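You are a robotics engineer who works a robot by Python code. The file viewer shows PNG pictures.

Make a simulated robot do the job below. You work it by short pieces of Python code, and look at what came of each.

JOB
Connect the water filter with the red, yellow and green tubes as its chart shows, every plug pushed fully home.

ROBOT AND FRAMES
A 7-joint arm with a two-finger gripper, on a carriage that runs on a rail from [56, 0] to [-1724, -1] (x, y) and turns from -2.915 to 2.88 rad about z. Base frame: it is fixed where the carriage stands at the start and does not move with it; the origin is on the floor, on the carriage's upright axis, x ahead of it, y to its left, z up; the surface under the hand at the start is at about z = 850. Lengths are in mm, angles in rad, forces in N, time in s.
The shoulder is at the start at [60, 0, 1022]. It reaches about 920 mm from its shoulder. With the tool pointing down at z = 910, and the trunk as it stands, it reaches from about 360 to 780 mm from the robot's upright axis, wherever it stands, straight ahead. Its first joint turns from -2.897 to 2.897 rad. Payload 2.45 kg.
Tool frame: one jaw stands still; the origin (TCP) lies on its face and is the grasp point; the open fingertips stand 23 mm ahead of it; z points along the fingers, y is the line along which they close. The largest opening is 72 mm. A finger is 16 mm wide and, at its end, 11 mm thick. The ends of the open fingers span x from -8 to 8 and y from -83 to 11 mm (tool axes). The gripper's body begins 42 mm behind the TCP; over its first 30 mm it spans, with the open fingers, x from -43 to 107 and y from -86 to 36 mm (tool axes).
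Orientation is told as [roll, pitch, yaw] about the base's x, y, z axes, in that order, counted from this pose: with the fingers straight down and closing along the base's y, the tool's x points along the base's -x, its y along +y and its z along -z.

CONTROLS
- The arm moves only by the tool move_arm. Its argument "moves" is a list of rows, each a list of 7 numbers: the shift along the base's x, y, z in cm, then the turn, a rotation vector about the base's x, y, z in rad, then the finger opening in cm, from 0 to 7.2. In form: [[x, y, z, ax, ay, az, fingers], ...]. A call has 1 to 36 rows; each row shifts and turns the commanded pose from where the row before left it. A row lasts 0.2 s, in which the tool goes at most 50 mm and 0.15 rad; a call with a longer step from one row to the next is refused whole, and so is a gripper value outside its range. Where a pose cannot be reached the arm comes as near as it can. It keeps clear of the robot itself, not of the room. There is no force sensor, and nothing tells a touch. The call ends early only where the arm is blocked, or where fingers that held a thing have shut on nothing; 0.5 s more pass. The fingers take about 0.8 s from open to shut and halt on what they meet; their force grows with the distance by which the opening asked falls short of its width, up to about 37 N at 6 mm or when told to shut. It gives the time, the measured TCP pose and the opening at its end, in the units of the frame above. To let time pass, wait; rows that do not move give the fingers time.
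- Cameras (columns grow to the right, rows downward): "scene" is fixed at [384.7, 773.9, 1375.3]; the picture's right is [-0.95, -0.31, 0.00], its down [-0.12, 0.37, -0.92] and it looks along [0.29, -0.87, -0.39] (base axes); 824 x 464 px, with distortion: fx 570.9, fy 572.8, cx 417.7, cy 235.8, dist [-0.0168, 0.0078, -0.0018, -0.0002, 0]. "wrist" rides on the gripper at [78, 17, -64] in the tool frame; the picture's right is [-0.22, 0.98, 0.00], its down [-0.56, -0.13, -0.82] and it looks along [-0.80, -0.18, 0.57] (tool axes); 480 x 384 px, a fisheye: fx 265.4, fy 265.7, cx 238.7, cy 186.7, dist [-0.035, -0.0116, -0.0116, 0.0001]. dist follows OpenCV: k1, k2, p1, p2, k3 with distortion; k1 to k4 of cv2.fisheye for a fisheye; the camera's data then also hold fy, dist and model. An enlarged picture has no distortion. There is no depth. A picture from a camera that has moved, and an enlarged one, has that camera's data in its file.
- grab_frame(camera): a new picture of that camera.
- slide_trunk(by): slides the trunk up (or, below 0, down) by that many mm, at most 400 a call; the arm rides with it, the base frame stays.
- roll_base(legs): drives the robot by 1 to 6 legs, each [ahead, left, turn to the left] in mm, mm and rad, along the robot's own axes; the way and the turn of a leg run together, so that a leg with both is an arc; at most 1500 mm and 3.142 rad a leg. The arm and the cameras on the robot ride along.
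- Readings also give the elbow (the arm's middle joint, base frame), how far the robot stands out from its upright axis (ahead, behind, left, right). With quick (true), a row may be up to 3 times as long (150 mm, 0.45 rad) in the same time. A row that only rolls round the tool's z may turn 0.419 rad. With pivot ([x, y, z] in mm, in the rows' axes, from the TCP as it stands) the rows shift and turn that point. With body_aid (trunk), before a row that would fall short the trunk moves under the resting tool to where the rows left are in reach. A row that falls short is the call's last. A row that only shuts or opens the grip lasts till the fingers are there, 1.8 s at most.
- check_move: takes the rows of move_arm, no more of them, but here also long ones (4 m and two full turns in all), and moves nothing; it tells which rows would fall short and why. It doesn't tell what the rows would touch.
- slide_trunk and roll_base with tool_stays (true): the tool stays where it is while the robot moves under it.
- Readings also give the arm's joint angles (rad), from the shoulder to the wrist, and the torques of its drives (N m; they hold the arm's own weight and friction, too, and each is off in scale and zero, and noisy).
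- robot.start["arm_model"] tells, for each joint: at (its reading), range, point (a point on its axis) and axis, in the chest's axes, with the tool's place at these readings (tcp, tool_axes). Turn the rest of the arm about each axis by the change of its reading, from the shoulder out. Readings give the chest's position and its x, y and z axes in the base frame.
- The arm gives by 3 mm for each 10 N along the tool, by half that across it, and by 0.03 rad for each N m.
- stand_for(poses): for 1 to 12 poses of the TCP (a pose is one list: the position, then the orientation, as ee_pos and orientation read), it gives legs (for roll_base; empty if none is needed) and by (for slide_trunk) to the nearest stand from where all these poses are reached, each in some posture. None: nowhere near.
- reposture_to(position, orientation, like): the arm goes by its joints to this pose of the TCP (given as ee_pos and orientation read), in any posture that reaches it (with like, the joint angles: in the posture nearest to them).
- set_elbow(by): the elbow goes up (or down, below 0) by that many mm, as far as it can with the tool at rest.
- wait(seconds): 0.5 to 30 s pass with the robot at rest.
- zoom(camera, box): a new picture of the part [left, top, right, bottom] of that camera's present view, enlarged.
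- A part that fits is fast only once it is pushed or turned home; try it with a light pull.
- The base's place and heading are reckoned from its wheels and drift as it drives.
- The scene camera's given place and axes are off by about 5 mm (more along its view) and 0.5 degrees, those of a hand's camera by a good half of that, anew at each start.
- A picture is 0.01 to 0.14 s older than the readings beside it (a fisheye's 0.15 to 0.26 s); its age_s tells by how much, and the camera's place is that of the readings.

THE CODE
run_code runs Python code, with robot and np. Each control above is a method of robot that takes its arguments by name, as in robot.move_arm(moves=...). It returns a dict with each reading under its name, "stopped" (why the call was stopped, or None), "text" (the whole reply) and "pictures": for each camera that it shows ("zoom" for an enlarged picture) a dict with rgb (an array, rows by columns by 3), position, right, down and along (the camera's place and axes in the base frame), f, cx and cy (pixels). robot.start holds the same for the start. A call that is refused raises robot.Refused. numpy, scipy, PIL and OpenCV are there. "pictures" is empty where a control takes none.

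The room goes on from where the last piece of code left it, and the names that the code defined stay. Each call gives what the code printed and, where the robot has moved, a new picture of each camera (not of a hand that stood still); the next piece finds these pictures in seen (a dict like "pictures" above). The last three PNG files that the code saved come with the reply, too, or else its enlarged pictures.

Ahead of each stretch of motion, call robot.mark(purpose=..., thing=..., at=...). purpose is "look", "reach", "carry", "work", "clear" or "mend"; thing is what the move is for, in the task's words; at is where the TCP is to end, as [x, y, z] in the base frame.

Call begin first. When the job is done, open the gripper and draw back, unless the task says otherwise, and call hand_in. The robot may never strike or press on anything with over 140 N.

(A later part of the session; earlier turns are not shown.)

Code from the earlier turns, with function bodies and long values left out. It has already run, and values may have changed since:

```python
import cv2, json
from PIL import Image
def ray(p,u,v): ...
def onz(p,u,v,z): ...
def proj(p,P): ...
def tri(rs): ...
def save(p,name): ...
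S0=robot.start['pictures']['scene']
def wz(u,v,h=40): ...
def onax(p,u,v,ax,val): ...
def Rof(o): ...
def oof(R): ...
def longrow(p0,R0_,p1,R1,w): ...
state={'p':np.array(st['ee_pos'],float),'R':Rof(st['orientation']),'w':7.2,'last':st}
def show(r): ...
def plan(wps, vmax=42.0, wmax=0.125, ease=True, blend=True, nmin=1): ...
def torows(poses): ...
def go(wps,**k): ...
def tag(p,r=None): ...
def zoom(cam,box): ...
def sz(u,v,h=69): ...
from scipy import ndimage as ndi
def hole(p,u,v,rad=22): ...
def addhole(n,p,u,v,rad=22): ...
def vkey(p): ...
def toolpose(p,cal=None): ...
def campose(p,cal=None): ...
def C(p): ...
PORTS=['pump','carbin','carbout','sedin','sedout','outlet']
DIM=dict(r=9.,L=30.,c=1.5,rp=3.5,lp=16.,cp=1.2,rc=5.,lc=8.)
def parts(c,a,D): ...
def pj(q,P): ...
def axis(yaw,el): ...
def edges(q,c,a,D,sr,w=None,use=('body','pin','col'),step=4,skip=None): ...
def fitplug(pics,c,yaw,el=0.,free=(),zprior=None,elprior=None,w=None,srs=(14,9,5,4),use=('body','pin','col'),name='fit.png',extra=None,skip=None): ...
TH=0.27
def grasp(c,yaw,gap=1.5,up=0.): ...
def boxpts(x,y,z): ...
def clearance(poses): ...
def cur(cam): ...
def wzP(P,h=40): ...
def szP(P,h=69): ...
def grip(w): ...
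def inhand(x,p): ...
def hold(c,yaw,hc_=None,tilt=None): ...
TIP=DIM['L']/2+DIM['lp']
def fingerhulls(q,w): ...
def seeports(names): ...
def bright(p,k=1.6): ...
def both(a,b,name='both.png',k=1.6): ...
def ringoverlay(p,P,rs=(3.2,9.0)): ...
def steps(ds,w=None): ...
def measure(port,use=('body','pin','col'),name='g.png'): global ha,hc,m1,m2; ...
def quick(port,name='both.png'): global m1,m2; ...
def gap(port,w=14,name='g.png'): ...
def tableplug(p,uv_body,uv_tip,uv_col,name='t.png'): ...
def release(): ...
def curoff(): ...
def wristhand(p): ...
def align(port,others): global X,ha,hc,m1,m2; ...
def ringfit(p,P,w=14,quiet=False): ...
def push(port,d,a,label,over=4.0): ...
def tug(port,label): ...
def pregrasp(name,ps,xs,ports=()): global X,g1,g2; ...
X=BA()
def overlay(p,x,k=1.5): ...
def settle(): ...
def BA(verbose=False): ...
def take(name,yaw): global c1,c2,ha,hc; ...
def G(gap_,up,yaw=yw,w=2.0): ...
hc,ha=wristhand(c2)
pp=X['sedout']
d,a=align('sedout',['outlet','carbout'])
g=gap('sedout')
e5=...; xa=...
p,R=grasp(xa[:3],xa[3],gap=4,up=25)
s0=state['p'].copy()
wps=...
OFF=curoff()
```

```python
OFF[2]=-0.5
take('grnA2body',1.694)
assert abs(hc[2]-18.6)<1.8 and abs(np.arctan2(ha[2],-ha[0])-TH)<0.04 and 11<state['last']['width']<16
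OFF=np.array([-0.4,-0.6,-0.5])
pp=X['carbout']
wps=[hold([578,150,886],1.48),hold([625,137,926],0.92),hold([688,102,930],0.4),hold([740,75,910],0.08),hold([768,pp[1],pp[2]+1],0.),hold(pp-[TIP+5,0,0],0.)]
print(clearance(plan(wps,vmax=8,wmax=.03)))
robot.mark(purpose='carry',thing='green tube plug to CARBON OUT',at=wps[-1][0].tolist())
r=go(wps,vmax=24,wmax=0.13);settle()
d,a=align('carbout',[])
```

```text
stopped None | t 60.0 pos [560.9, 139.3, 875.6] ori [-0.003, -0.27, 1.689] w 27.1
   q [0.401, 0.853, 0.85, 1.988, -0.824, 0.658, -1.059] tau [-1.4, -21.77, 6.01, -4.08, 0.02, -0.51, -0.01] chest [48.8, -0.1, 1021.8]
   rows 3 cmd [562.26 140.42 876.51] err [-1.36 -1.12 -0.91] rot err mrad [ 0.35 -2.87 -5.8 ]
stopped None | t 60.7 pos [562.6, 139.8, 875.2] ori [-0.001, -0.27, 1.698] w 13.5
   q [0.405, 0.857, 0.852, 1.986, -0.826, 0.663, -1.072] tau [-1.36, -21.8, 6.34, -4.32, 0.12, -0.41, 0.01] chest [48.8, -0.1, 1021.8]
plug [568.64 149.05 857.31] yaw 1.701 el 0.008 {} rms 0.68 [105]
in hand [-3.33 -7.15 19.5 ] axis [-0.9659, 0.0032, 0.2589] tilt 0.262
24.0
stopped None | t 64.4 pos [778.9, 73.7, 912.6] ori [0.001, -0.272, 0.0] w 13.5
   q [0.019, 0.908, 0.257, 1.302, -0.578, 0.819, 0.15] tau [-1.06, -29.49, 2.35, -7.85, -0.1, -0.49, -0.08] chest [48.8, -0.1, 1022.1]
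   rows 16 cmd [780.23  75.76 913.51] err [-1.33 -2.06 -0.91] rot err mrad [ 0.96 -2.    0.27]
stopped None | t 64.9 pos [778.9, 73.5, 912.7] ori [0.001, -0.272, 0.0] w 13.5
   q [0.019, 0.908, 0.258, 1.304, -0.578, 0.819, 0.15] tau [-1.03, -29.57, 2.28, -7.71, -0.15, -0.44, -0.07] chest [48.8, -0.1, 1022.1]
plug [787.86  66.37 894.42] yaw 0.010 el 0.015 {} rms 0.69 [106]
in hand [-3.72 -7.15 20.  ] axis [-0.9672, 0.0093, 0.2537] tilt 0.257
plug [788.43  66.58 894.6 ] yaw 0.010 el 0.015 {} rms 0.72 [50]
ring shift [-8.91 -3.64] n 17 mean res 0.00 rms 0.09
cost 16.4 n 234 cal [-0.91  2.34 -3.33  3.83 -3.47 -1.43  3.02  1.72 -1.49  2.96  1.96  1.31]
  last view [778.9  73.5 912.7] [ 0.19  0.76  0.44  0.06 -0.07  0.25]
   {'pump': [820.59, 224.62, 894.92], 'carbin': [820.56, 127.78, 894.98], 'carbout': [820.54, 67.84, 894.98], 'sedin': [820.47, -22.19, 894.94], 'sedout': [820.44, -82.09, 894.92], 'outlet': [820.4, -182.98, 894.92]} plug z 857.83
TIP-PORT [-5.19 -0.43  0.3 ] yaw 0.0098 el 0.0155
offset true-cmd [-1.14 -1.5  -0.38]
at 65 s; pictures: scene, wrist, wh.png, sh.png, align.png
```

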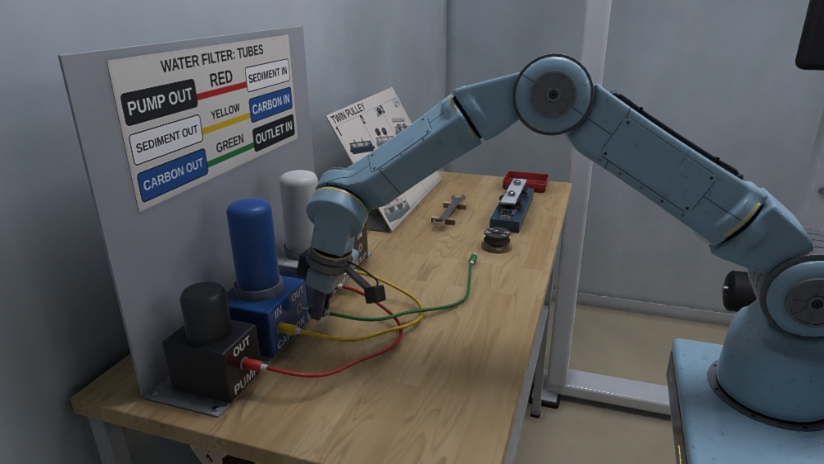

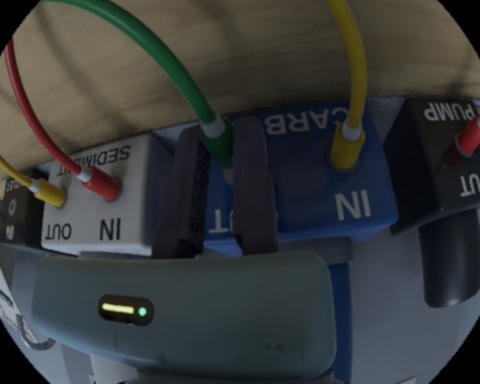

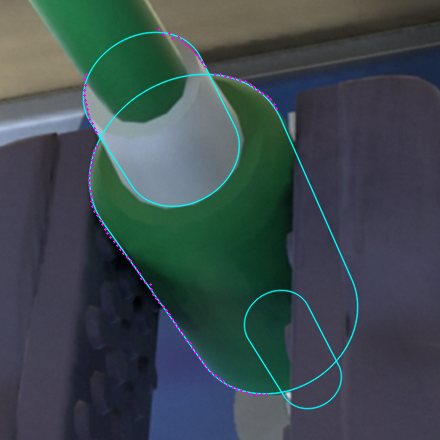

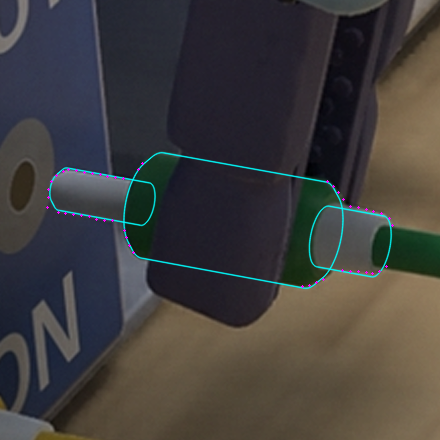

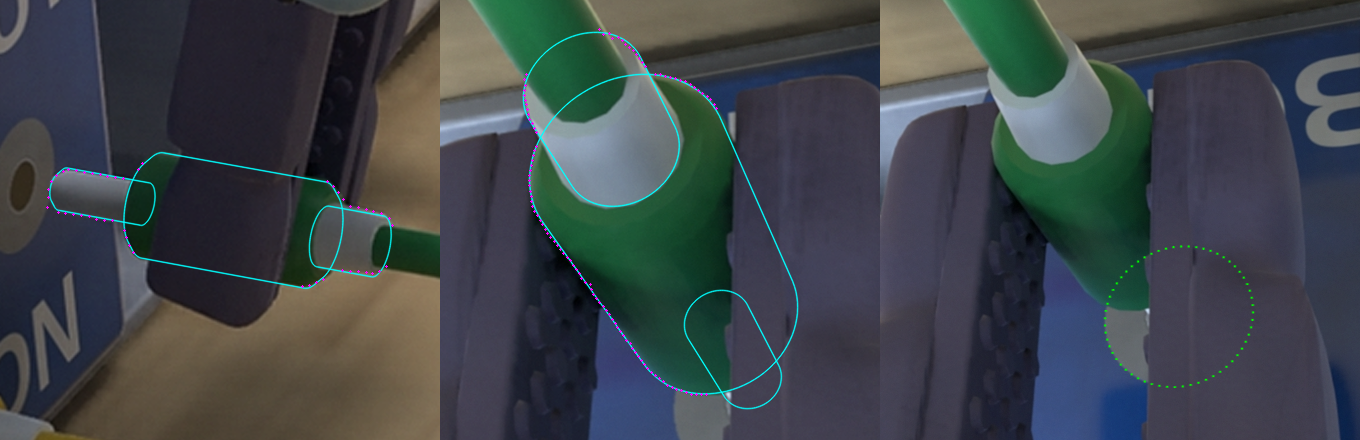

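```python
r=push('carbout',d,a,'green plug in CARBON OUT');g=gap('carbout')
if abs(g+0.2)<0.4:
    tug('carbout','green plug in CARBON OUT')
    e6=sz(460,270);save(e6,'e6.png');e3=zoom('scene',[230,240,500,420]);save(e3,'e3.png')
```

```text
stopped None | t 66.6 pos [799.7, 75.6, 912.8] ori [0.0, -0.263, -0.005] w 13.5
   q [0.01, 0.962, 0.257, 1.182, -0.585, 0.904, 0.098] tau [-2.23, -31.23, 2.92, -11.27, -0.38, -2.16, -0.13] chest [48.7, -0.5, 1020.7]
   cmd [803.27  76.3  913.38] err [-3.57 -0.7  -0.58]
plug [807.03  67.82 895.01] yaw 0.006 el -0.002 {} rms 0.82 [36]
gap -0.14
stopped None | t 67.2 pos [799.5, 75.4, 912.5] ori [-0.001, -0.274, -0.002] w 13.5
   q [0.01, 0.955, 0.255, 1.199, -0.583, 0.881, 0.106] tau [-2.16, -30.24, 3.61, -7.07, 0.2, 0.02, -0.04] chest [51.1, 1.3, 1022.9]
   cmd [797.77  76.3  913.38] err [ 1.73 -0.9  -0.88]
plug [806.98  67.83 894.99] yaw 0.005 el -0.001 {} rms 0.66 [35]
gap -0.10
at 67 s; pictures: scene, wrist, both.png, e6.png, e3.png
```

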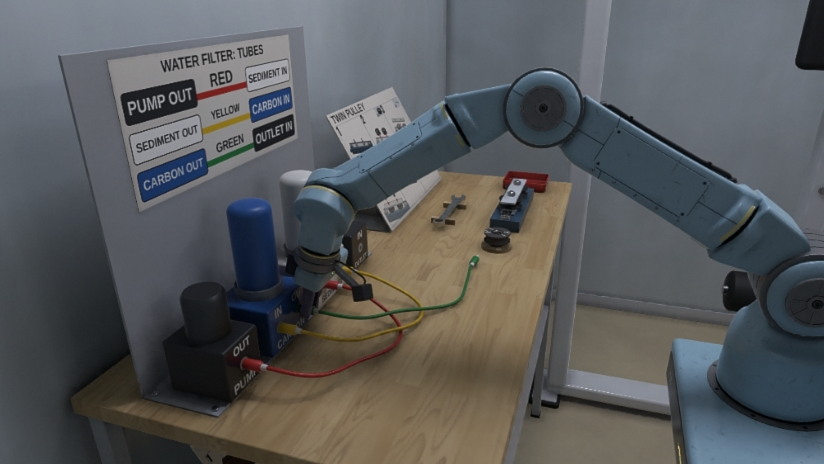

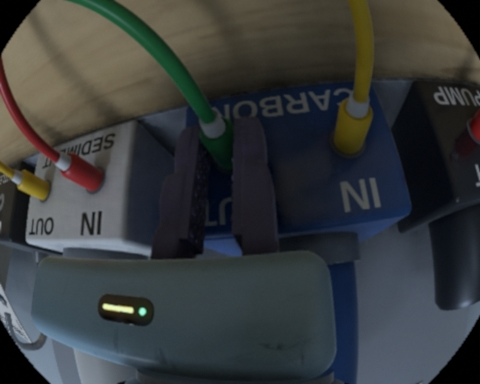

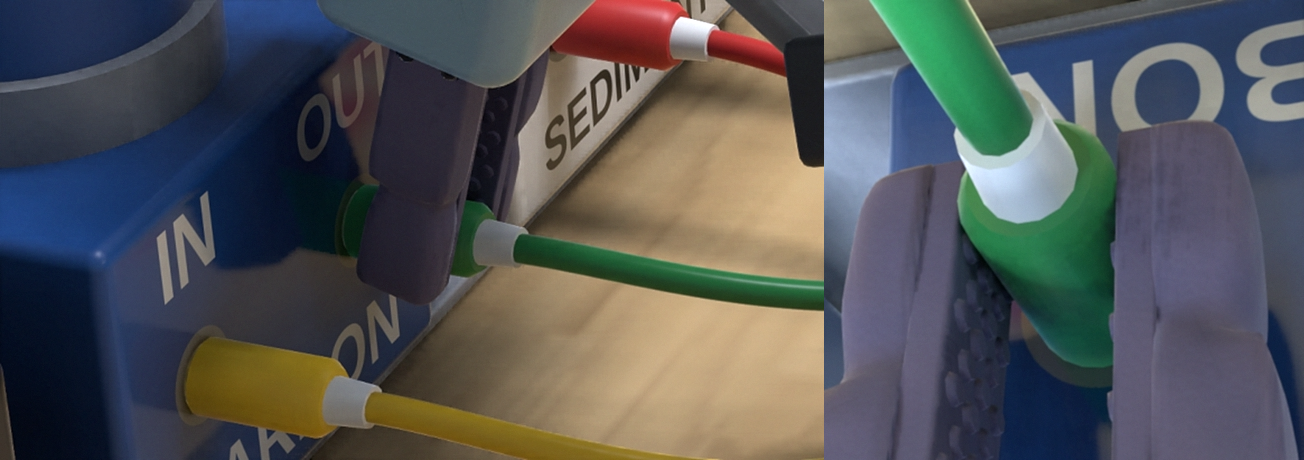

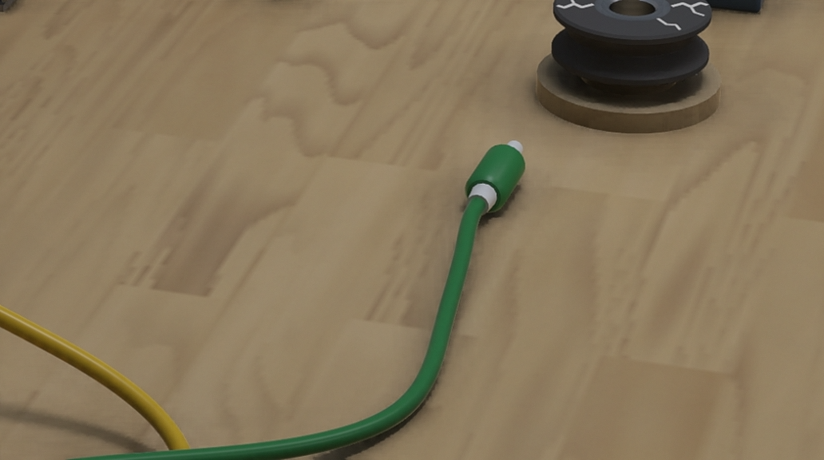

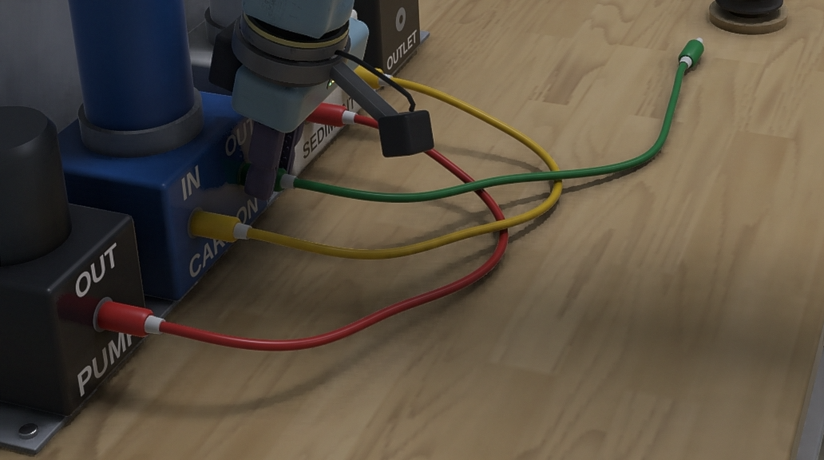

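```python
ZP=857.8
xb=tableplug(e6,(495,178),(516,146),(479,201))
OFF=np.array([-0.6,-0.7,-0.6])
r=release()
p,R=grasp(xb[:3],xb[3],gap=4,up=25)
robot.mark(purpose='reach',thing='green tube, plug for OUTLET IN',at=grasp(xb[:3],xb[3])[0].tolist())
s0=state['p'].copy()
wps=[(s0+[-12,0,30],state['R'],2.7),(s0+[-52,-33,58],Rof([0,-TH,-0.2]),2.7),(p+[22,38,45],Rof([0,-TH,xb[3]+0.17]),2.7),(p-OFF,R,2.7)]
print(clearance(plan(wps,vmax=8,wmax=.03)[3:]))
r=go(wps,vmax=36,wmax=.135);settle()
e7=szP(xb[:3]);xb_=fitplug([e7],xb[:3],xb[3],zprior=(ZP,.1),elprior=(0,.002),srs=(8,5,4),name='/tmp/x.jpg')
x2=pregrasp('grnB2body',e6,xb);OFF=curoff()
```

```text
plug [ 603.87 -265.33  857.8 ] yaw -1.612 el -0.000 {} rms 0.43 [44]
stopped None | t 68.2 pos [798.6, 79.4, 911.5] ori [0.001, -0.274, -0.001] w 27.1
   q [0.005, 0.955, 0.253, 1.199, -0.583, 0.88, 0.113] tau [-2.01, -30.7, 2.19, -8.41, -0.19, -0.36, -0.06] chest [50.7, 1.4, 1022.9]
   cmd [798.97  79.3  913.38] err [-0.37  0.1  -1.88]
15.6
stopped None | t 71.6 pos [616.9, -258.6, 900.4] ori [0.002, -0.265, -1.612] w 27.1
   q [0.241, 0.768, -0.234, 1.656, -0.335, 0.745, 1.127] tau [-1.16, -25.7, -0.99, -6.26, -0.15, -0.22, -0.05] chest [50.8, 1.4, 1022.8]
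   rows 15 cmd [ 616.15 -258.12  901.42] err [ 0.75 -0.48 -1.02] rot err mrad [ 4.92 -2.13  0.52]
stopped None | t 72.1 pos [616.9, -258.3, 900.8] ori [0.001, -0.265, -1.611] w 27.1
   q [0.239, 0.768, -0.234, 1.656, -0.337, 0.745, 1.127] tau [-1.29, -26.21, -1.08, -6.7, -0.21, -0.16, -0.07] chest [50.7, 1.4, 1022.8]
plug [ 603.92 -265.45  857.8 ] yaw -1.612 el -0.000 {} rms 0.42 [43]
plug [ 604.06 -264.9   857.83] yaw -1.620 el 0.000 {} rms 0.73 [198]
cost 16.5 n 245 cal [-0.96  2.25 -3.37  3.87 -3.57 -1.36  3.01  1.69 -1.47  2.94  1.92  1.26]
  last view [ 616.9 -258.3  900.8] [-0.09 -0.07  0.12 -0.03  0.04  0.  ]
   {'pump': [820.6, 224.61, 894.91], 'carbin': [820.57, 127.78, 894.97], 'carbout': [820.55, 67.84, 894.97], 'sedin': [820.49, -22.17, 894.93], 'sedout': [820.46, -82.07, 894.91], 'outlet': [820.42, -182.95, 894.91]} plug z 857.82
[ 603.9  -265.15  857.82]
offset true-cmd [ 0.67 -0.25 -0.5 ]
at 72 s; pictures: scene, wrist, t.png, g1.png
```

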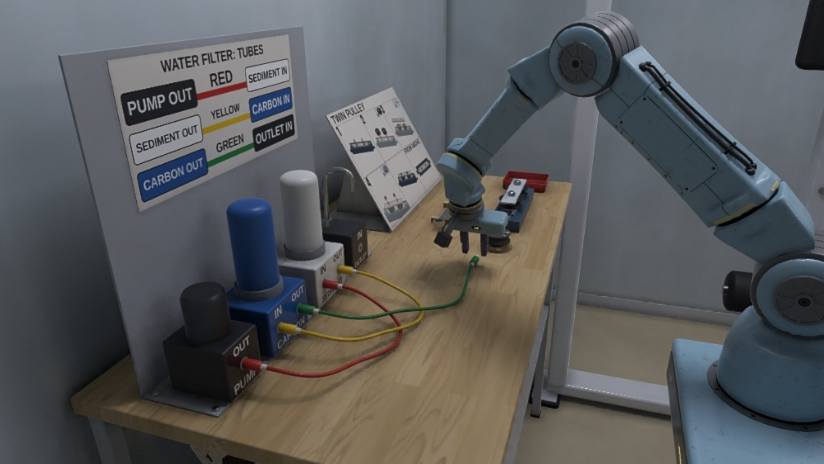

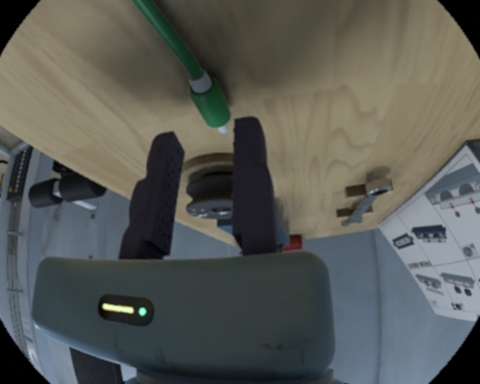

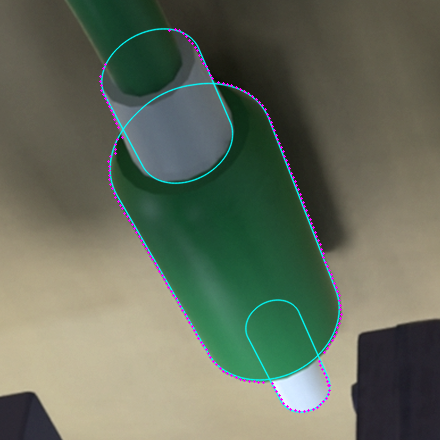

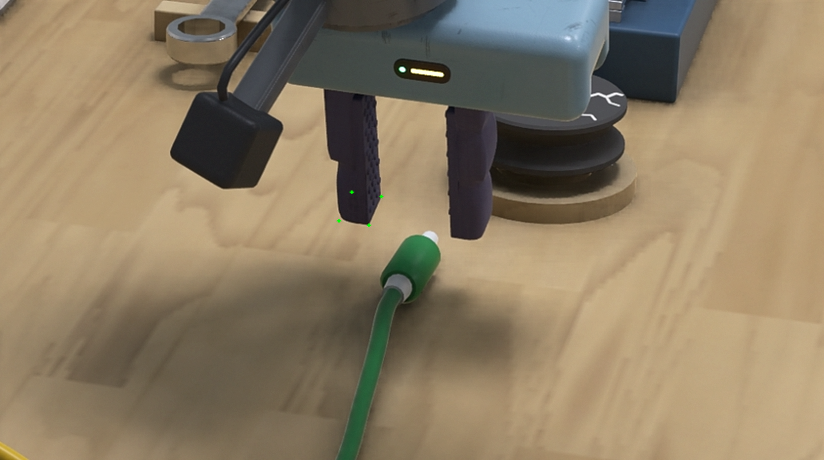

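```python
print('card corner',onz(C(S0),390,231,850),onz(C(S0),332,222,850))
assert onz(C(S0),390,231,850)[1]<-300
take('grnB2body',-1.616)
assert abs(hc[2]-18.6)<1.8 and abs(np.arctan2(ha[2],-ha[0])-TH)<0.04 and 11<state['last']['width']<16
OFF=np.array([-0.6,-0.3,-0.5])
pp=X['outlet']
wps=[hold([609,-260,885],-1.53),hold([668,-225,903],-0.9),hold([735,-192,899],-0.24),hold([769,pp[1],pp[2]+.5],0.),hold(pp-[TIP+5,0,0],0.)]
print(clearance(plan(wps,vmax=8,wmax=.03)),'at home',clearance([hold(pp-[13.5,0,0],0.)]))
robot.mark(purpose='carry',thing='green tube plug to OUTLET IN',at=wps[-1][0].tolist())
r=go(wps,vmax=24,wmax=0.13);settle()
d,a=align('outlet',[])
```

```text
card corner [ 832.23 -380.66  850.  ] [ 987.76 -390.95  850.  ]
stopped None | t 73.0 pos [614.2, -260.0, 875.2] ori [0.003, -0.265, -1.619] w 27.1
   q [0.239, 0.805, -0.239, 1.676, -0.316, 0.681, 1.159] tau [-1.58, -25.54, -1.67, -5.95, -0.11, -0.23, -0.04] chest [50.8, 1.4, 1022.8]
   rows 3 cmd [ 612.24 -258.31  876.34] err [ 1.96 -1.69 -1.14] rot err mrad [ 4.86 -3.12 -2.21]
stopped None | t 73.7 pos [614.1, -260.0, 875.2] ori [0.003, -0.265, -1.619] w 13.0
   q [0.239, 0.805, -0.239, 1.676, -0.316, 0.681, 1.159] tau [-1.19, -25.98, -1.11, -6.23, -0.19, -0.19, -0.09] chest [50.7, 1.4, 1022.8]
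plug [ 606.72 -265.79  856.71] yaw -1.608 el 0.004 {} rms 0.71 [112]
in hand [-1.08 -7.15 19.44] axis [-0.9661, 0.0106, 0.258] tilt 0.261
21.3 at home 2.9
stopped None | t 77.2 pos [782.4, -176.1, 913.5] ori [0.001, -0.269, -0.006] w 13.0
   q [0.469, 0.984, 0.401, 1.173, -0.613, 0.916, -0.286] tau [-0.94, -30.52, 3.56, -7.26, -0.01, -0.53, -0.04] chest [50.6, 1.3, 1023.2]
   rows 15 cmd [ 782.5  -175.5   913.85] err [-0.1  -0.6  -0.35] rot err mrad [ 0.97  1.   -5.73]
stopped None | t 77.7 pos [782.5, -176.1, 913.5] ori [0.001, -0.271, 0.005] w 13.0
   q [0.473, 0.986, 0.405, 1.173, -0.613, 0.916, -0.297] tau [-1.57, -29.76, 3.32, -7.43, -0.07, -0.53, -0.06] chest [50.7, 1.4, 1023.1]
plug [ 789.3  -183.19  894.72] yaw 0.006 el 0.019 {} rms 0.80 [116]
in hand [-1.5  -7.15 19.9 ] axis [-0.9683, 0.0012, 0.2496] tilt 0.252
plug [ 788.57 -183.53  894.78] yaw 0.007 el 0.018 {} rms 0.85 [44]
ring shift [2.97 2.39] n 21 mean res -0.00 rms 0.14
cost 17.1 n 255 cal [-1.36  2.08 -3.34  3.91 -3.58 -0.78  3.03  1.72 -1.46  2.94  1.89  0.83]
  last view [ 782.5 -176.1  913.5] [-0.45 -0.19 -0.03 -0.03  0.12 -0.02]
   {'pump': [820.52, 224.74, 894.94], 'carbin': [820.54, 127.9, 895.0], 'carbout': [820.56, 67.97, 895.0], 'sedin': [820.56, -22.04, 894.96], 'sedout': [820.56, -81.94, 894.94], 'outlet': [820.58, -182.82, 894.93]} plug z 857.86
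TIP-PORT [-4.43 -0.39  0.26] yaw 0.0064 el 0.0186
offset true-cmd [-0.44 -0.8  -0.38]
at 78 s; pictures: scene, wrist, wh.png, sh.png, align.png
```

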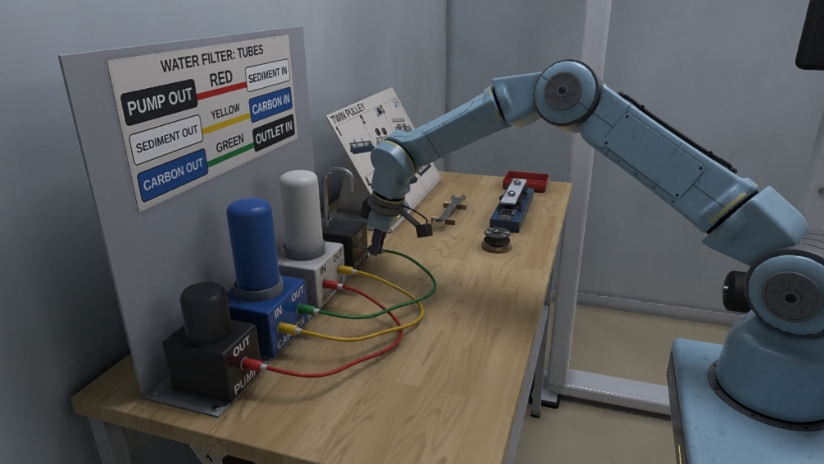

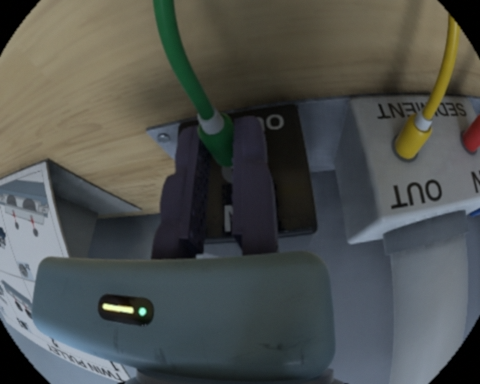

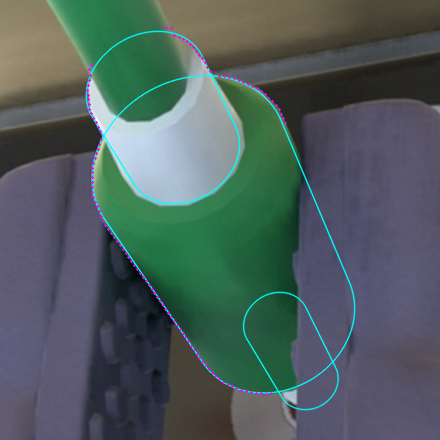

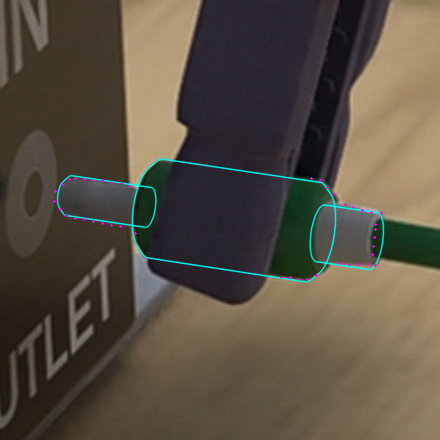

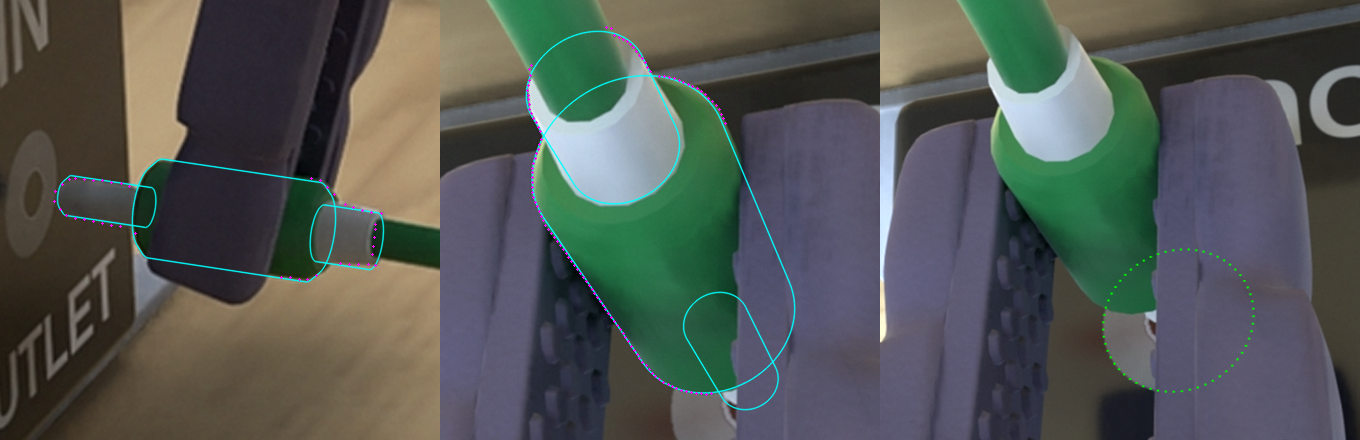

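```python
r=push('outlet',d,a,'green plug in OUTLET IN');g=gap('outlet')
if abs(g+0.2)<0.4:
    tug('outlet','green plug in OUTLET IN')
    save(sz(365,205),'tap.png')
```

```text
stopped None | t 79.6 pos [802.0, -176.5, 913.1] ori [0.0, -0.263, -0.001] w 13.0
   q [0.44, 1.04, 0.396, 1.045, -0.625, 1.004, -0.339] tau [-2.72, -31.45, 4.39, -10.38, -0.01, -1.85, -0.11] chest [48.5, 0.3, 1022.8]
   cmd [ 804.78 -175.04  913.79] err [-2.78 -1.46 -0.69]
plug [ 806.51 -182.83  894.95] yaw 0.004 el -0.001 {} rms 0.57 [34]
gap 0.42
at 80 s; pictures: scene, wrist, both.png, g.png
```

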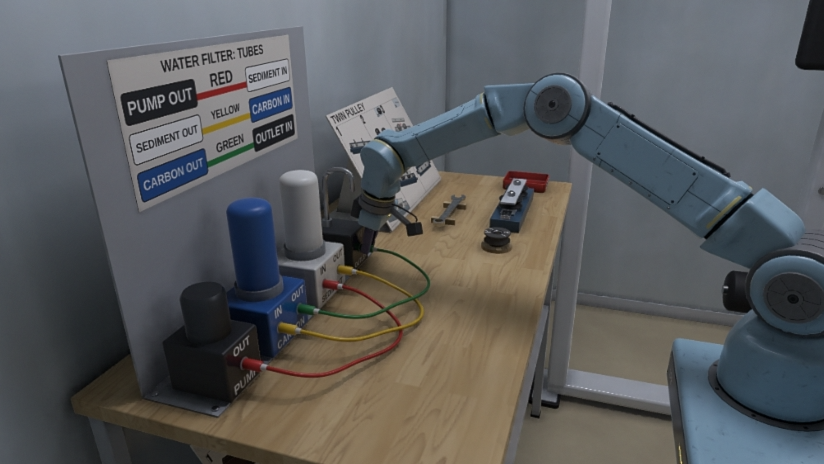

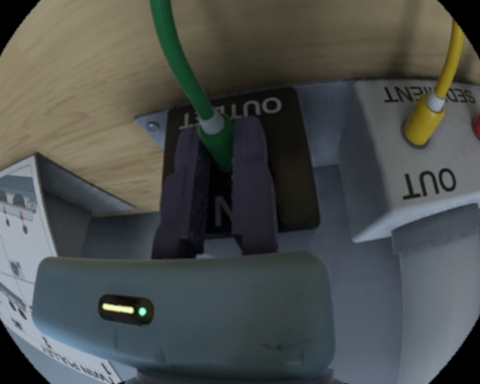

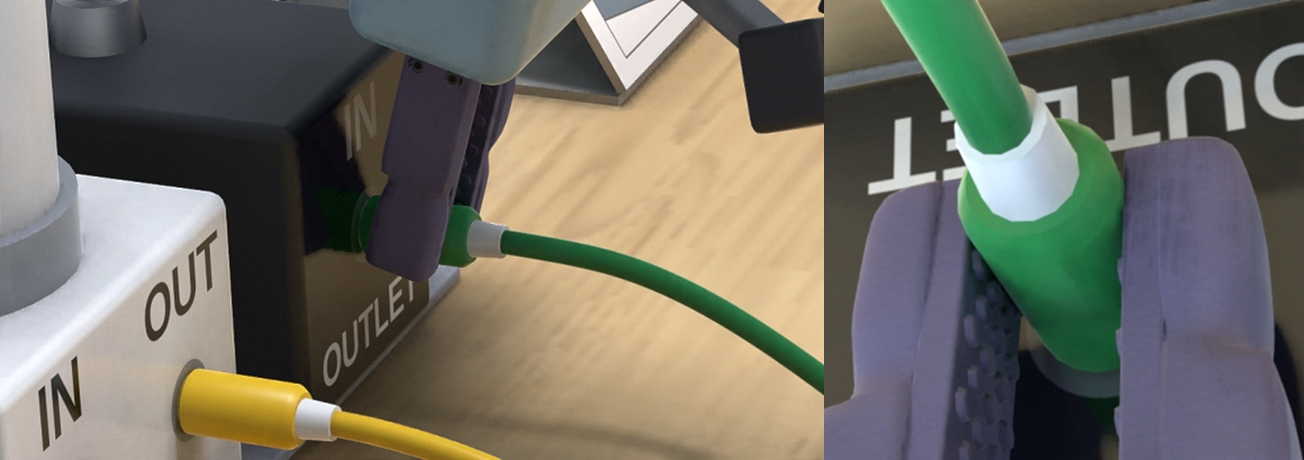

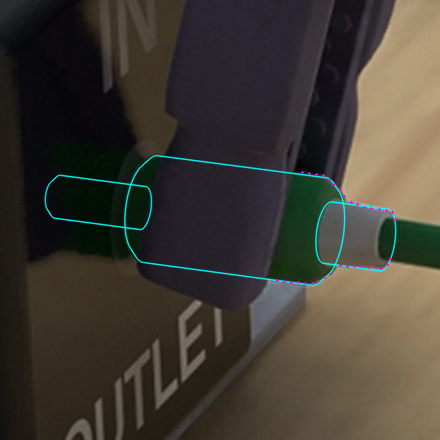

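```python
save(bright(sz(362,205),1.4),'tap.png')
```

```text
at 80 s; pictures: tap.png
```

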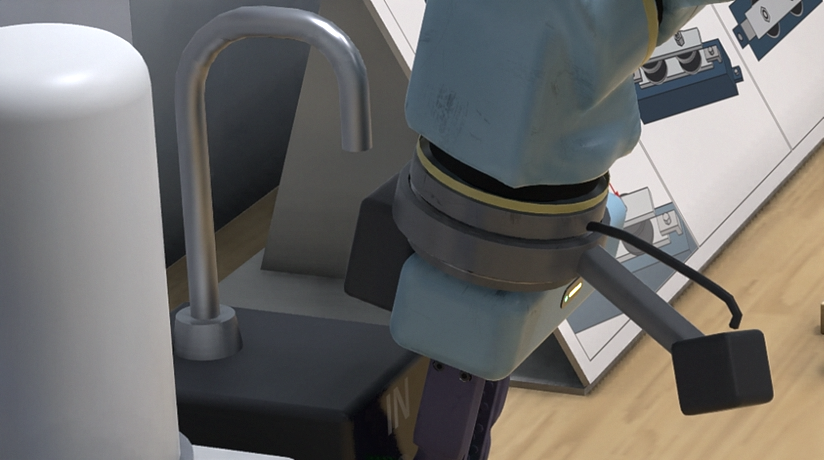

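```python
robot.mark(purpose='work',thing='push green plug in OUTLET IN home',at=[802.5,-176.,913.5])
r=steps([[1.3,0,0],[1.2,0,0]]);g=gap('outlet')
```

```text
stopped None | t 80.2 pos [802.5, -176.6, 913.2] ori [0.003, -0.259, 0.0] w 13.0
   q [0.438, 1.045, 0.394, 1.035, -0.627, 1.016, -0.344] tau [-3.73, -32.74, 5.04, -12.3, -0.06, -2.73, -0.14] chest [49.5, -1.1, 1022.3]
   cmd [ 807.28 -175.04  913.79] err [-4.78 -1.56 -0.59]
plug [ 807.13 -182.83  894.95] yaw 0.005 el -0.001 {} rms 0.69 [32]
gap -0.20
at 80 s; pictures: scene, wrist, both.png, g.png
```

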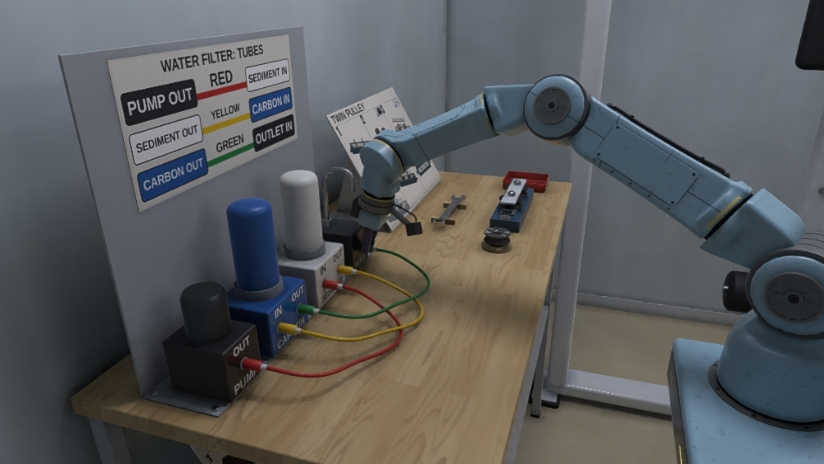

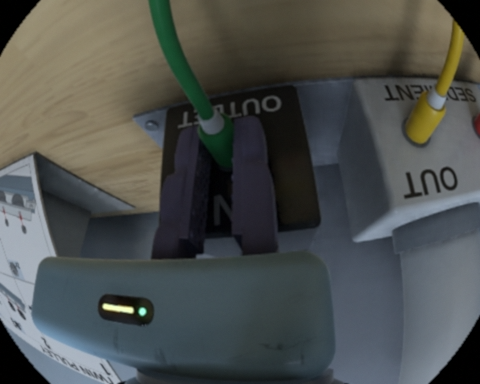

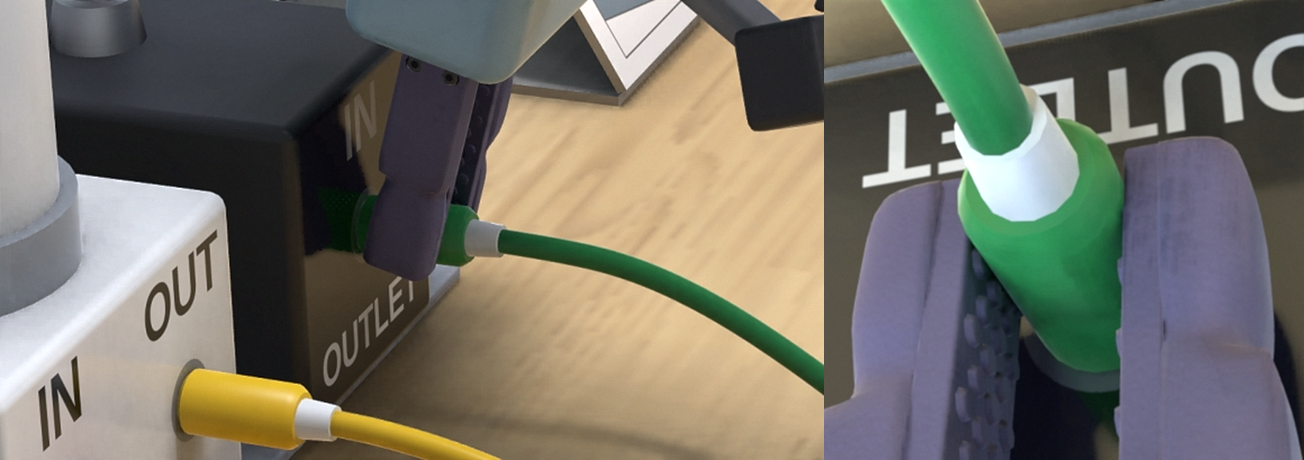

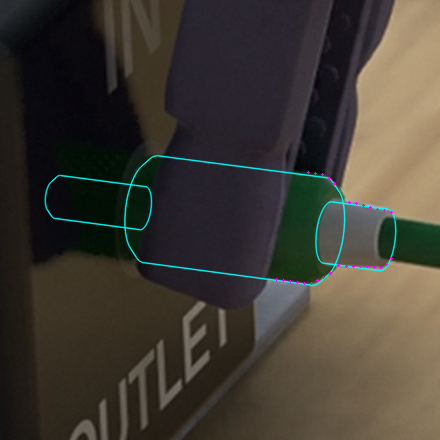

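```python
robot.mark(purpose='work',thing='light pull on green plug in OUTLET IN',at=[802.3,-176.5,913.2])
r=steps([[-3.8,0,0],[-2.1,0,0]]);g=gap('outlet')
```

```text
stopped None | t 80.9 pos [802.3, -176.6, 912.9] ori [-0.002, -0.271, 0.002] w 13.0
   q [0.443, 1.035, 0.396, 1.059, -0.621, 0.986, -0.333] tau [-2.15, -30.38, 3.44, -6.91, 0.21, -0.09, -0.1] chest [50.4, 0.1, 1023.0]
   cmd [ 801.38 -175.04  913.79] err [ 0.92 -1.56 -0.89]
plug [ 807.14 -182.82  894.93] yaw 0.004 el 0.000 {} rms 0.53 [32]
gap -0.20
at 81 s; pictures: scene, wrist, both.png, g.png
```

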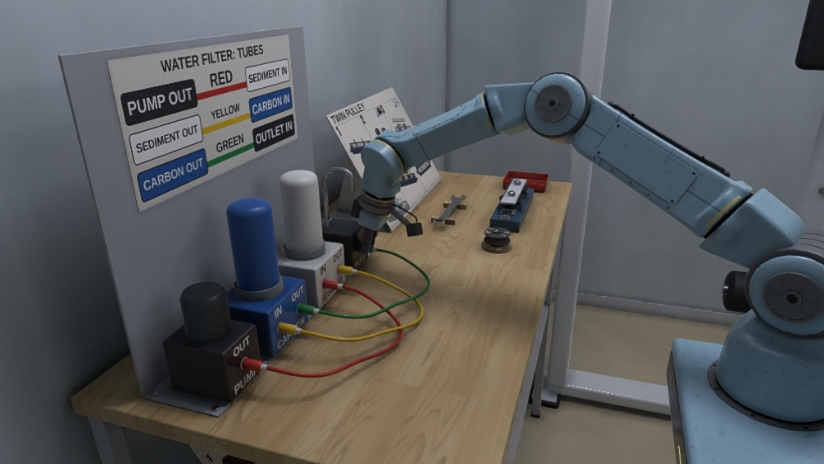

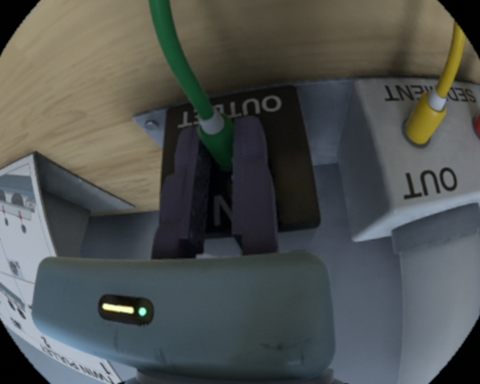

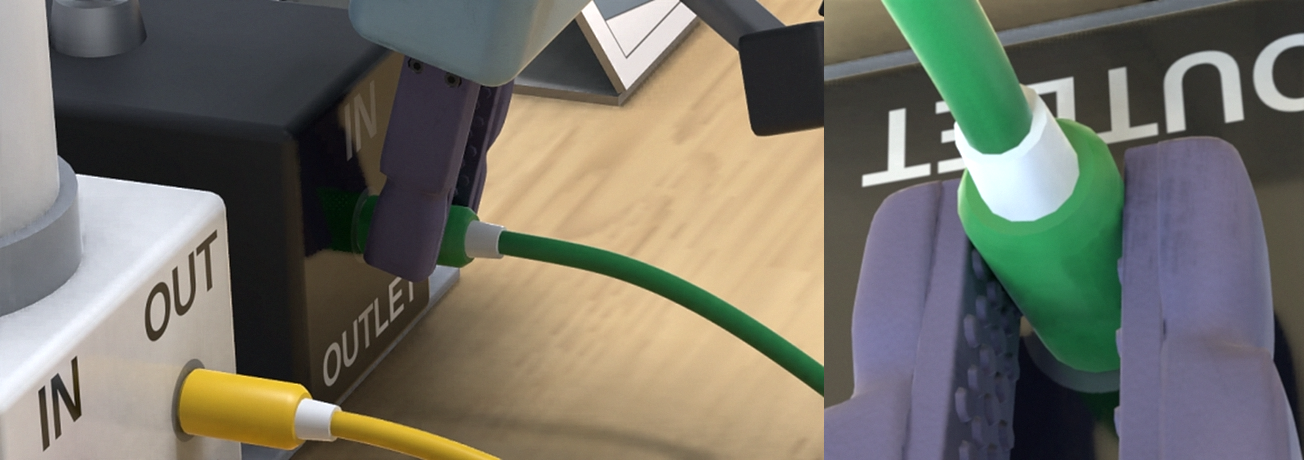

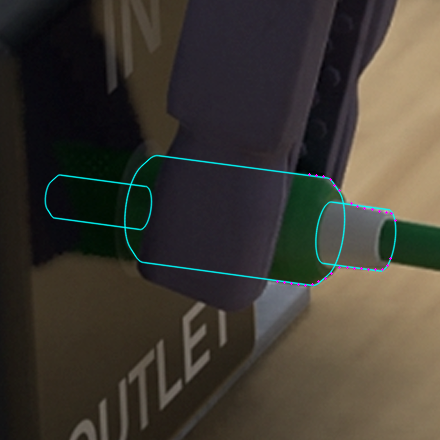

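```python
r=release()
s0=state['p'].copy()
robot.mark(purpose='clear',thing='water filter and tubes',at=[640,-150,1060])
wps=[(s0+[-20,0,26],state['R'],2.7),([640,-150,1060],state['R'],7.2)]
r=go(wps,vmax=32);settle()
ims=[]
for port in PORTS:
    m=szP(X[port]-[14,0,0])
    x=fitplug([m],X[port]-[13.6,0,0],0.,use=('body','col'),srs=(8,5,4),extra=lambda x:[(x[1]-X[port][1])/.05,(x[2]-X[port][2])/.1,x[3]/.01,x[4]/.01],name='/tmp/x.jpg')
    print(port,'gap %.2f'%(X[port][0]-x[0]-DIM['L']/2));ims.append(bright(m,1.4)[130:330,290:540])
save(cv2.resize(np.vstack([np.hstack(ims[:3]),np.hstack(ims[3:])]),None,fx=1.8,fy=1.8,interpolation=cv2.INTER_CUBIC),'six.png')
save(zoom('scene',[150,170,560,420]),'all.png')
```

```text
stopped None | t 81.8 pos [802.4, -172.5, 911.9] ori [-0.002, -0.271, 0.002] w 27.0
   q [0.436, 1.035, 0.394, 1.058, -0.621, 0.984, -0.328] tau [-1.06, -31.73, 3.07, -7.4, -0.01, -0.57, -0.01] chest [50.2, 0.2, 1023.0]
   cmd [ 802.58 -172.04  913.79] err [-0.18 -0.46 -1.89]
stopped None | t 83.7 pos [639.7, -149.4, 1058.7] ori [0.003, -0.268, -0.003] w 71.7
   q [0.674, 0.489, 0.524, 1.681, -0.489, 0.906, -0.312] tau [-1.16, -20.29, 3.21, -8.1, -0.16, -0.4, -0.12] chest [50.0, 0.2, 1023.0]
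   rows 8 cmd [ 640. -150. 1060.] err [-0.3  0.6 -1.3] rot err mrad [ 2.9  2.  -2.2]
stopped None | t 84.2 pos [639.7, -151.4, 1059.4] ori [0.005, -0.266, -0.003] w 71.7
   q [0.672, 0.49, 0.524, 1.679, -0.489, 0.909, -0.314] tau [-1.22, -20.52, 2.92, -7.99, -0.11, -0.43, -0.04] chest [50.1, 0.2, 1023.0]
plug [806.91 224.73 894.99] yaw 0.001 el 0.000 {} rms 0.63 [83]
pump gap -0.04
plug [807.18 127.91 894.99] yaw -0.002 el 0.003 {} rms 0.44 [75]
carbin gap -0.29
plug [807.24  67.97 895.01] yaw 0.002 el -0.002 {} rms 0.45 [71]
carbout gap -0.33
plug [807.51 -22.03 894.92] yaw -0.000 el 0.001 {} rms 0.68 [66]
sedin gap -0.61
plug [807.31 -81.94 894.92] yaw -0.001 el 0.002 {} rms 0.62 [63]
sedout gap -0.39
plug [ 807.52 -182.83  894.94] yaw -0.000 el 0.000 {} rms 0.52 [61]
outlet gap -0.58
at 84 s; pictures: scene, wrist, six.png, all.png
```

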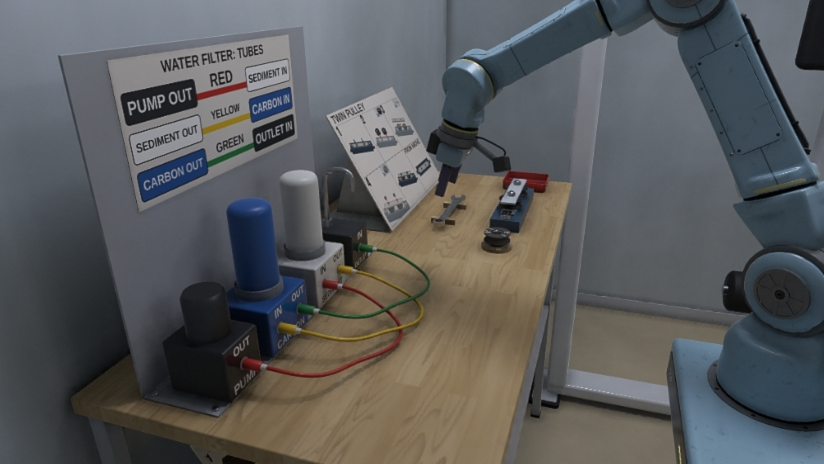

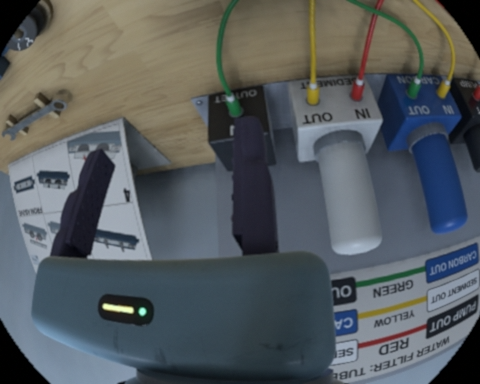

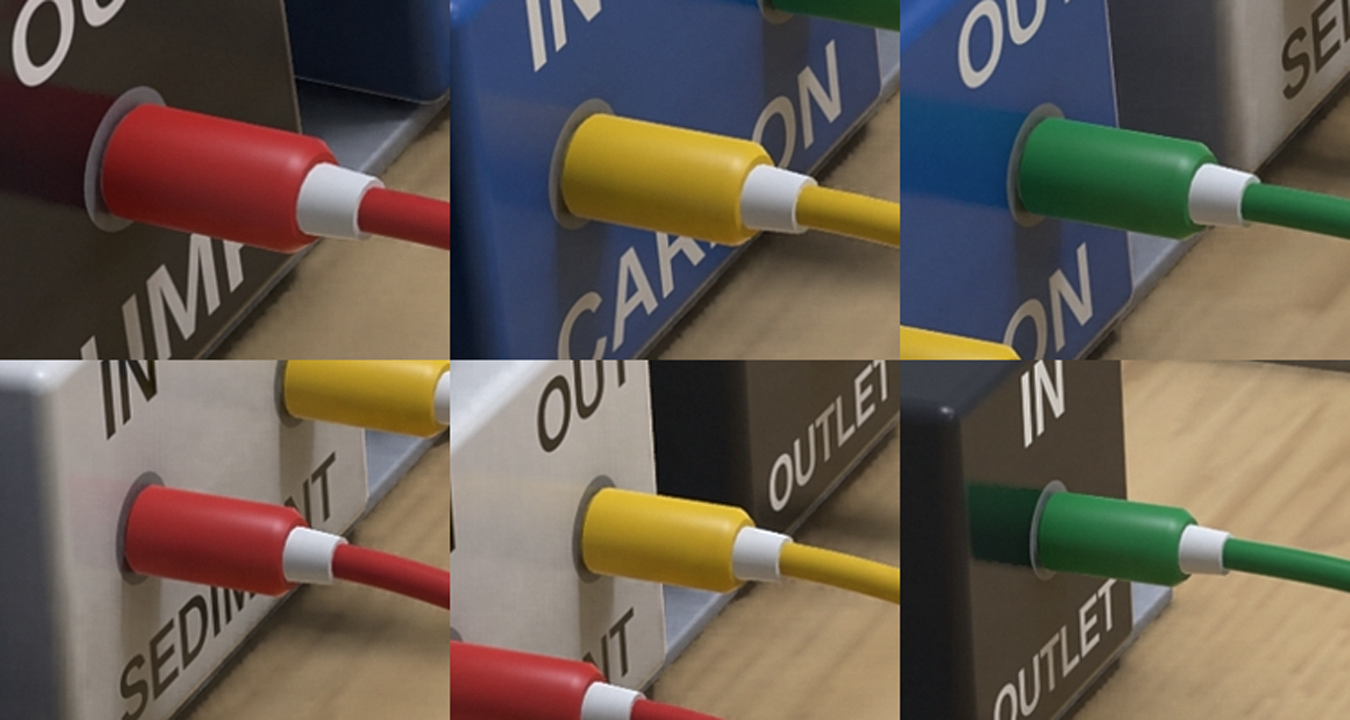

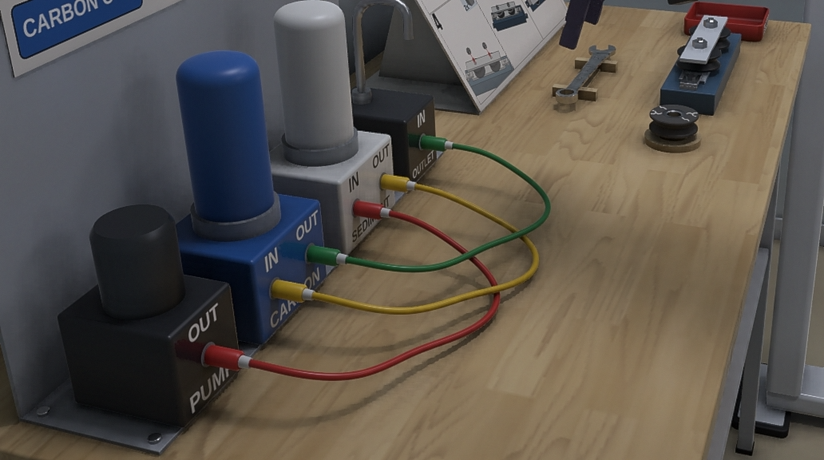

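```python
import glob,os
fs=sorted(glob.glob('*_zoom.png'));print(len(fs),fs[-3:]);print(Image.open(fs[-1]).info)
def arcfit(p,port,s,rad,near,sr=4):
    # x shift (mm) of a circle at s mm in front of the face; near: use the half on the face's side in the picture
    q=C(p);g=ndi.gaussian_filter(cv2.cvtColor(p['rgb'],cv2.COLOR_RGB2LAB).astype(float),(0.6,0.6,0))
    A=np.linspace(0,2*np.pi,180,endpoint=False);P=X[port]+[-s,0,0]+rad*np.stack([0*A,np.cos(A),np.sin(A)],1);M=pj(q,P);D=pj(q,P+[1,0,0])-M
    t=np.roll(M,-1,0)-np.roll(M,1,0);N=np.stack([t[:,1],-t[:,0]],1);N/=np.linalg.norm(N,axis=1)[:,None];N*=np.sign((N*(M-M.mean(0))).sum(1))[:,None]
    cs=(N*D).sum(1)/np.linalg.norm(D,axis=1);out=[]
    for m,n,dd,c_ in zip(M,N,D,cs):
        if c_*near<0.85: continue
        rr=np.arange(-sr,sr+.01,.1);pr=np.stack([ndi.map_coordinates(g[...,k],[m[1]+rr*n[1],m[0]+rr*n[0]],order=3,prefilter=False) for k in range(3)],1)
        gg=np.linalg.norm(np.gradient(pr,axis=0),axis=1);out.append(rr[np.argmax(gg)]/(n@dd))
    return np.median(out),np.std(out)
for port in PORTS:
    m=szP(X[port]-[14,0,0],60)
    print(port,'ring %.2f±%.2f'%arcfit(m,port,0,9.5,1,3),'body front %.2f±%.2f'%arcfit(m,port,1.0,7.4,1,3.5),'collar start %.2f±%.2f'%arcfit(m,port,27.3,4.22,1),'tube start %.2f±%.2f'%arcfit(m,port,35.6,3.0,1))
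```

```text
0 []
Traceback (most recent call last):
  File "code56", line 3, in <module>
    fs=sorted(glob.glob('*_zoom.png'));print(len(fs),fs[-3:]);print(Image.open(fs[-1]).info)
                                                                               ~~^^^^
IndexError: list index out of range
at 84 s; pictures: none, as the robot has not moved
```

```python
def arcfit(p,port,s,rad,near,sr=4):
    q=C(p);g=ndi.gaussian_filter(cv2.cvtColor(p['rgb'],cv2.COLOR_RGB2LAB).astype(float),(0.6,0.6,0))
    A=np.linspace(0,2*np.pi,180,endpoint=False);P=X[port]+[-s,0,0]+rad*np.stack([0*A,np.cos(A),np.sin(A)],1);M=pj(q,P);D=pj(q,P+[1,0,0])-M
    t=np.roll(M,-1,0)-np.roll(M,1,0);N=np.stack([t[:,1],-t[:,0]],1);N/=np.linalg.norm(N,axis=1)[:,None];N*=np.sign((N*(M-M.mean(0))).sum(1))[:,None]
    cs=(N*D).sum(1)/np.linalg.norm(D,axis=1);out=[]
    for m,n,dd,c_ in zip(M,N,D,cs):
        if c_*near<0.85: continue
        rr=np.arange(-sr,sr+.01,.1);pr=np.stack([ndi.map_coordinates(g[...,k],[m[1]+rr*n[1],m[0]+rr*n[0]],order=3,prefilter=False) for k in range(3)],1)
        gg=np.linalg.norm(np.gradient(pr,axis=0),axis=1);out.append(rr[np.argmax(gg)]/(n@dd))
    return np.median(out),np.std(out)
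for h in (69,50):
  for port in PORTS:
    m=szP(X[port]-[14,0,0],h)
    print(port,'ring %.2f±%.2f'%arcfit(m,port,0,9.5,1,3),'body front %.2f±%.2f'%arcfit(m,port,1.0,7.4,1,3.5),'collar start %.2f±%.2f'%arcfit(m,port,27.3,4.22,1),'tube start %.2f±%.2f'%arcfit(m,port,35.6,3.0,1))
save(m,'last.png')
```

```text
pump ring 0.38±0.04 body front 0.35±0.29 collar start -0.66±0.05 tube start -0.61±0.07
carbin ring 0.36±0.36 body front 0.46±0.09 collar start -0.26±0.03 tube start -0.18±0.03
carbout ring 0.37±0.24 body front 0.45±0.16 collar start -0.21±0.03 tube start -0.18±0.08
sedin ring 0.36±0.03 body front 0.55±0.21 collar start -0.03±0.11 tube start 0.13±0.07
sedout ring 0.37±0.03 body front 0.49±0.07 collar start -0.17±0.08 tube start -0.07±0.15
outlet ring 0.51±0.03 body front 1.07±0.34 collar start 0.00±0.03 tube start 0.00±0.14
pump ring 0.37±0.02 body front 0.37±0.07 collar start -0.63±0.05 tube start -0.57±0.03
carbin ring 0.26±0.02 body front 0.38±0.10 collar start -0.37±0.30 tube start -0.27±0.22
carbout ring 0.25±0.21 body front 0.40±0.17 collar start -0.35±0.04 tube start -0.25±0.12
sedin ring 0.28±0.02 body front 0.50±0.13 collar start -0.12±0.10 tube start -0.05±0.14
sedout ring 0.28±0.03 body front 0.40±0.11 collar start -0.32±0.09 tube start -0.15±0.11
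outlet ring 0.36±0.03 body front 0.48±0.24 collar start -0.14±0.03 tube start -0.13±0.09
at 84 s; pictures: last.png
```

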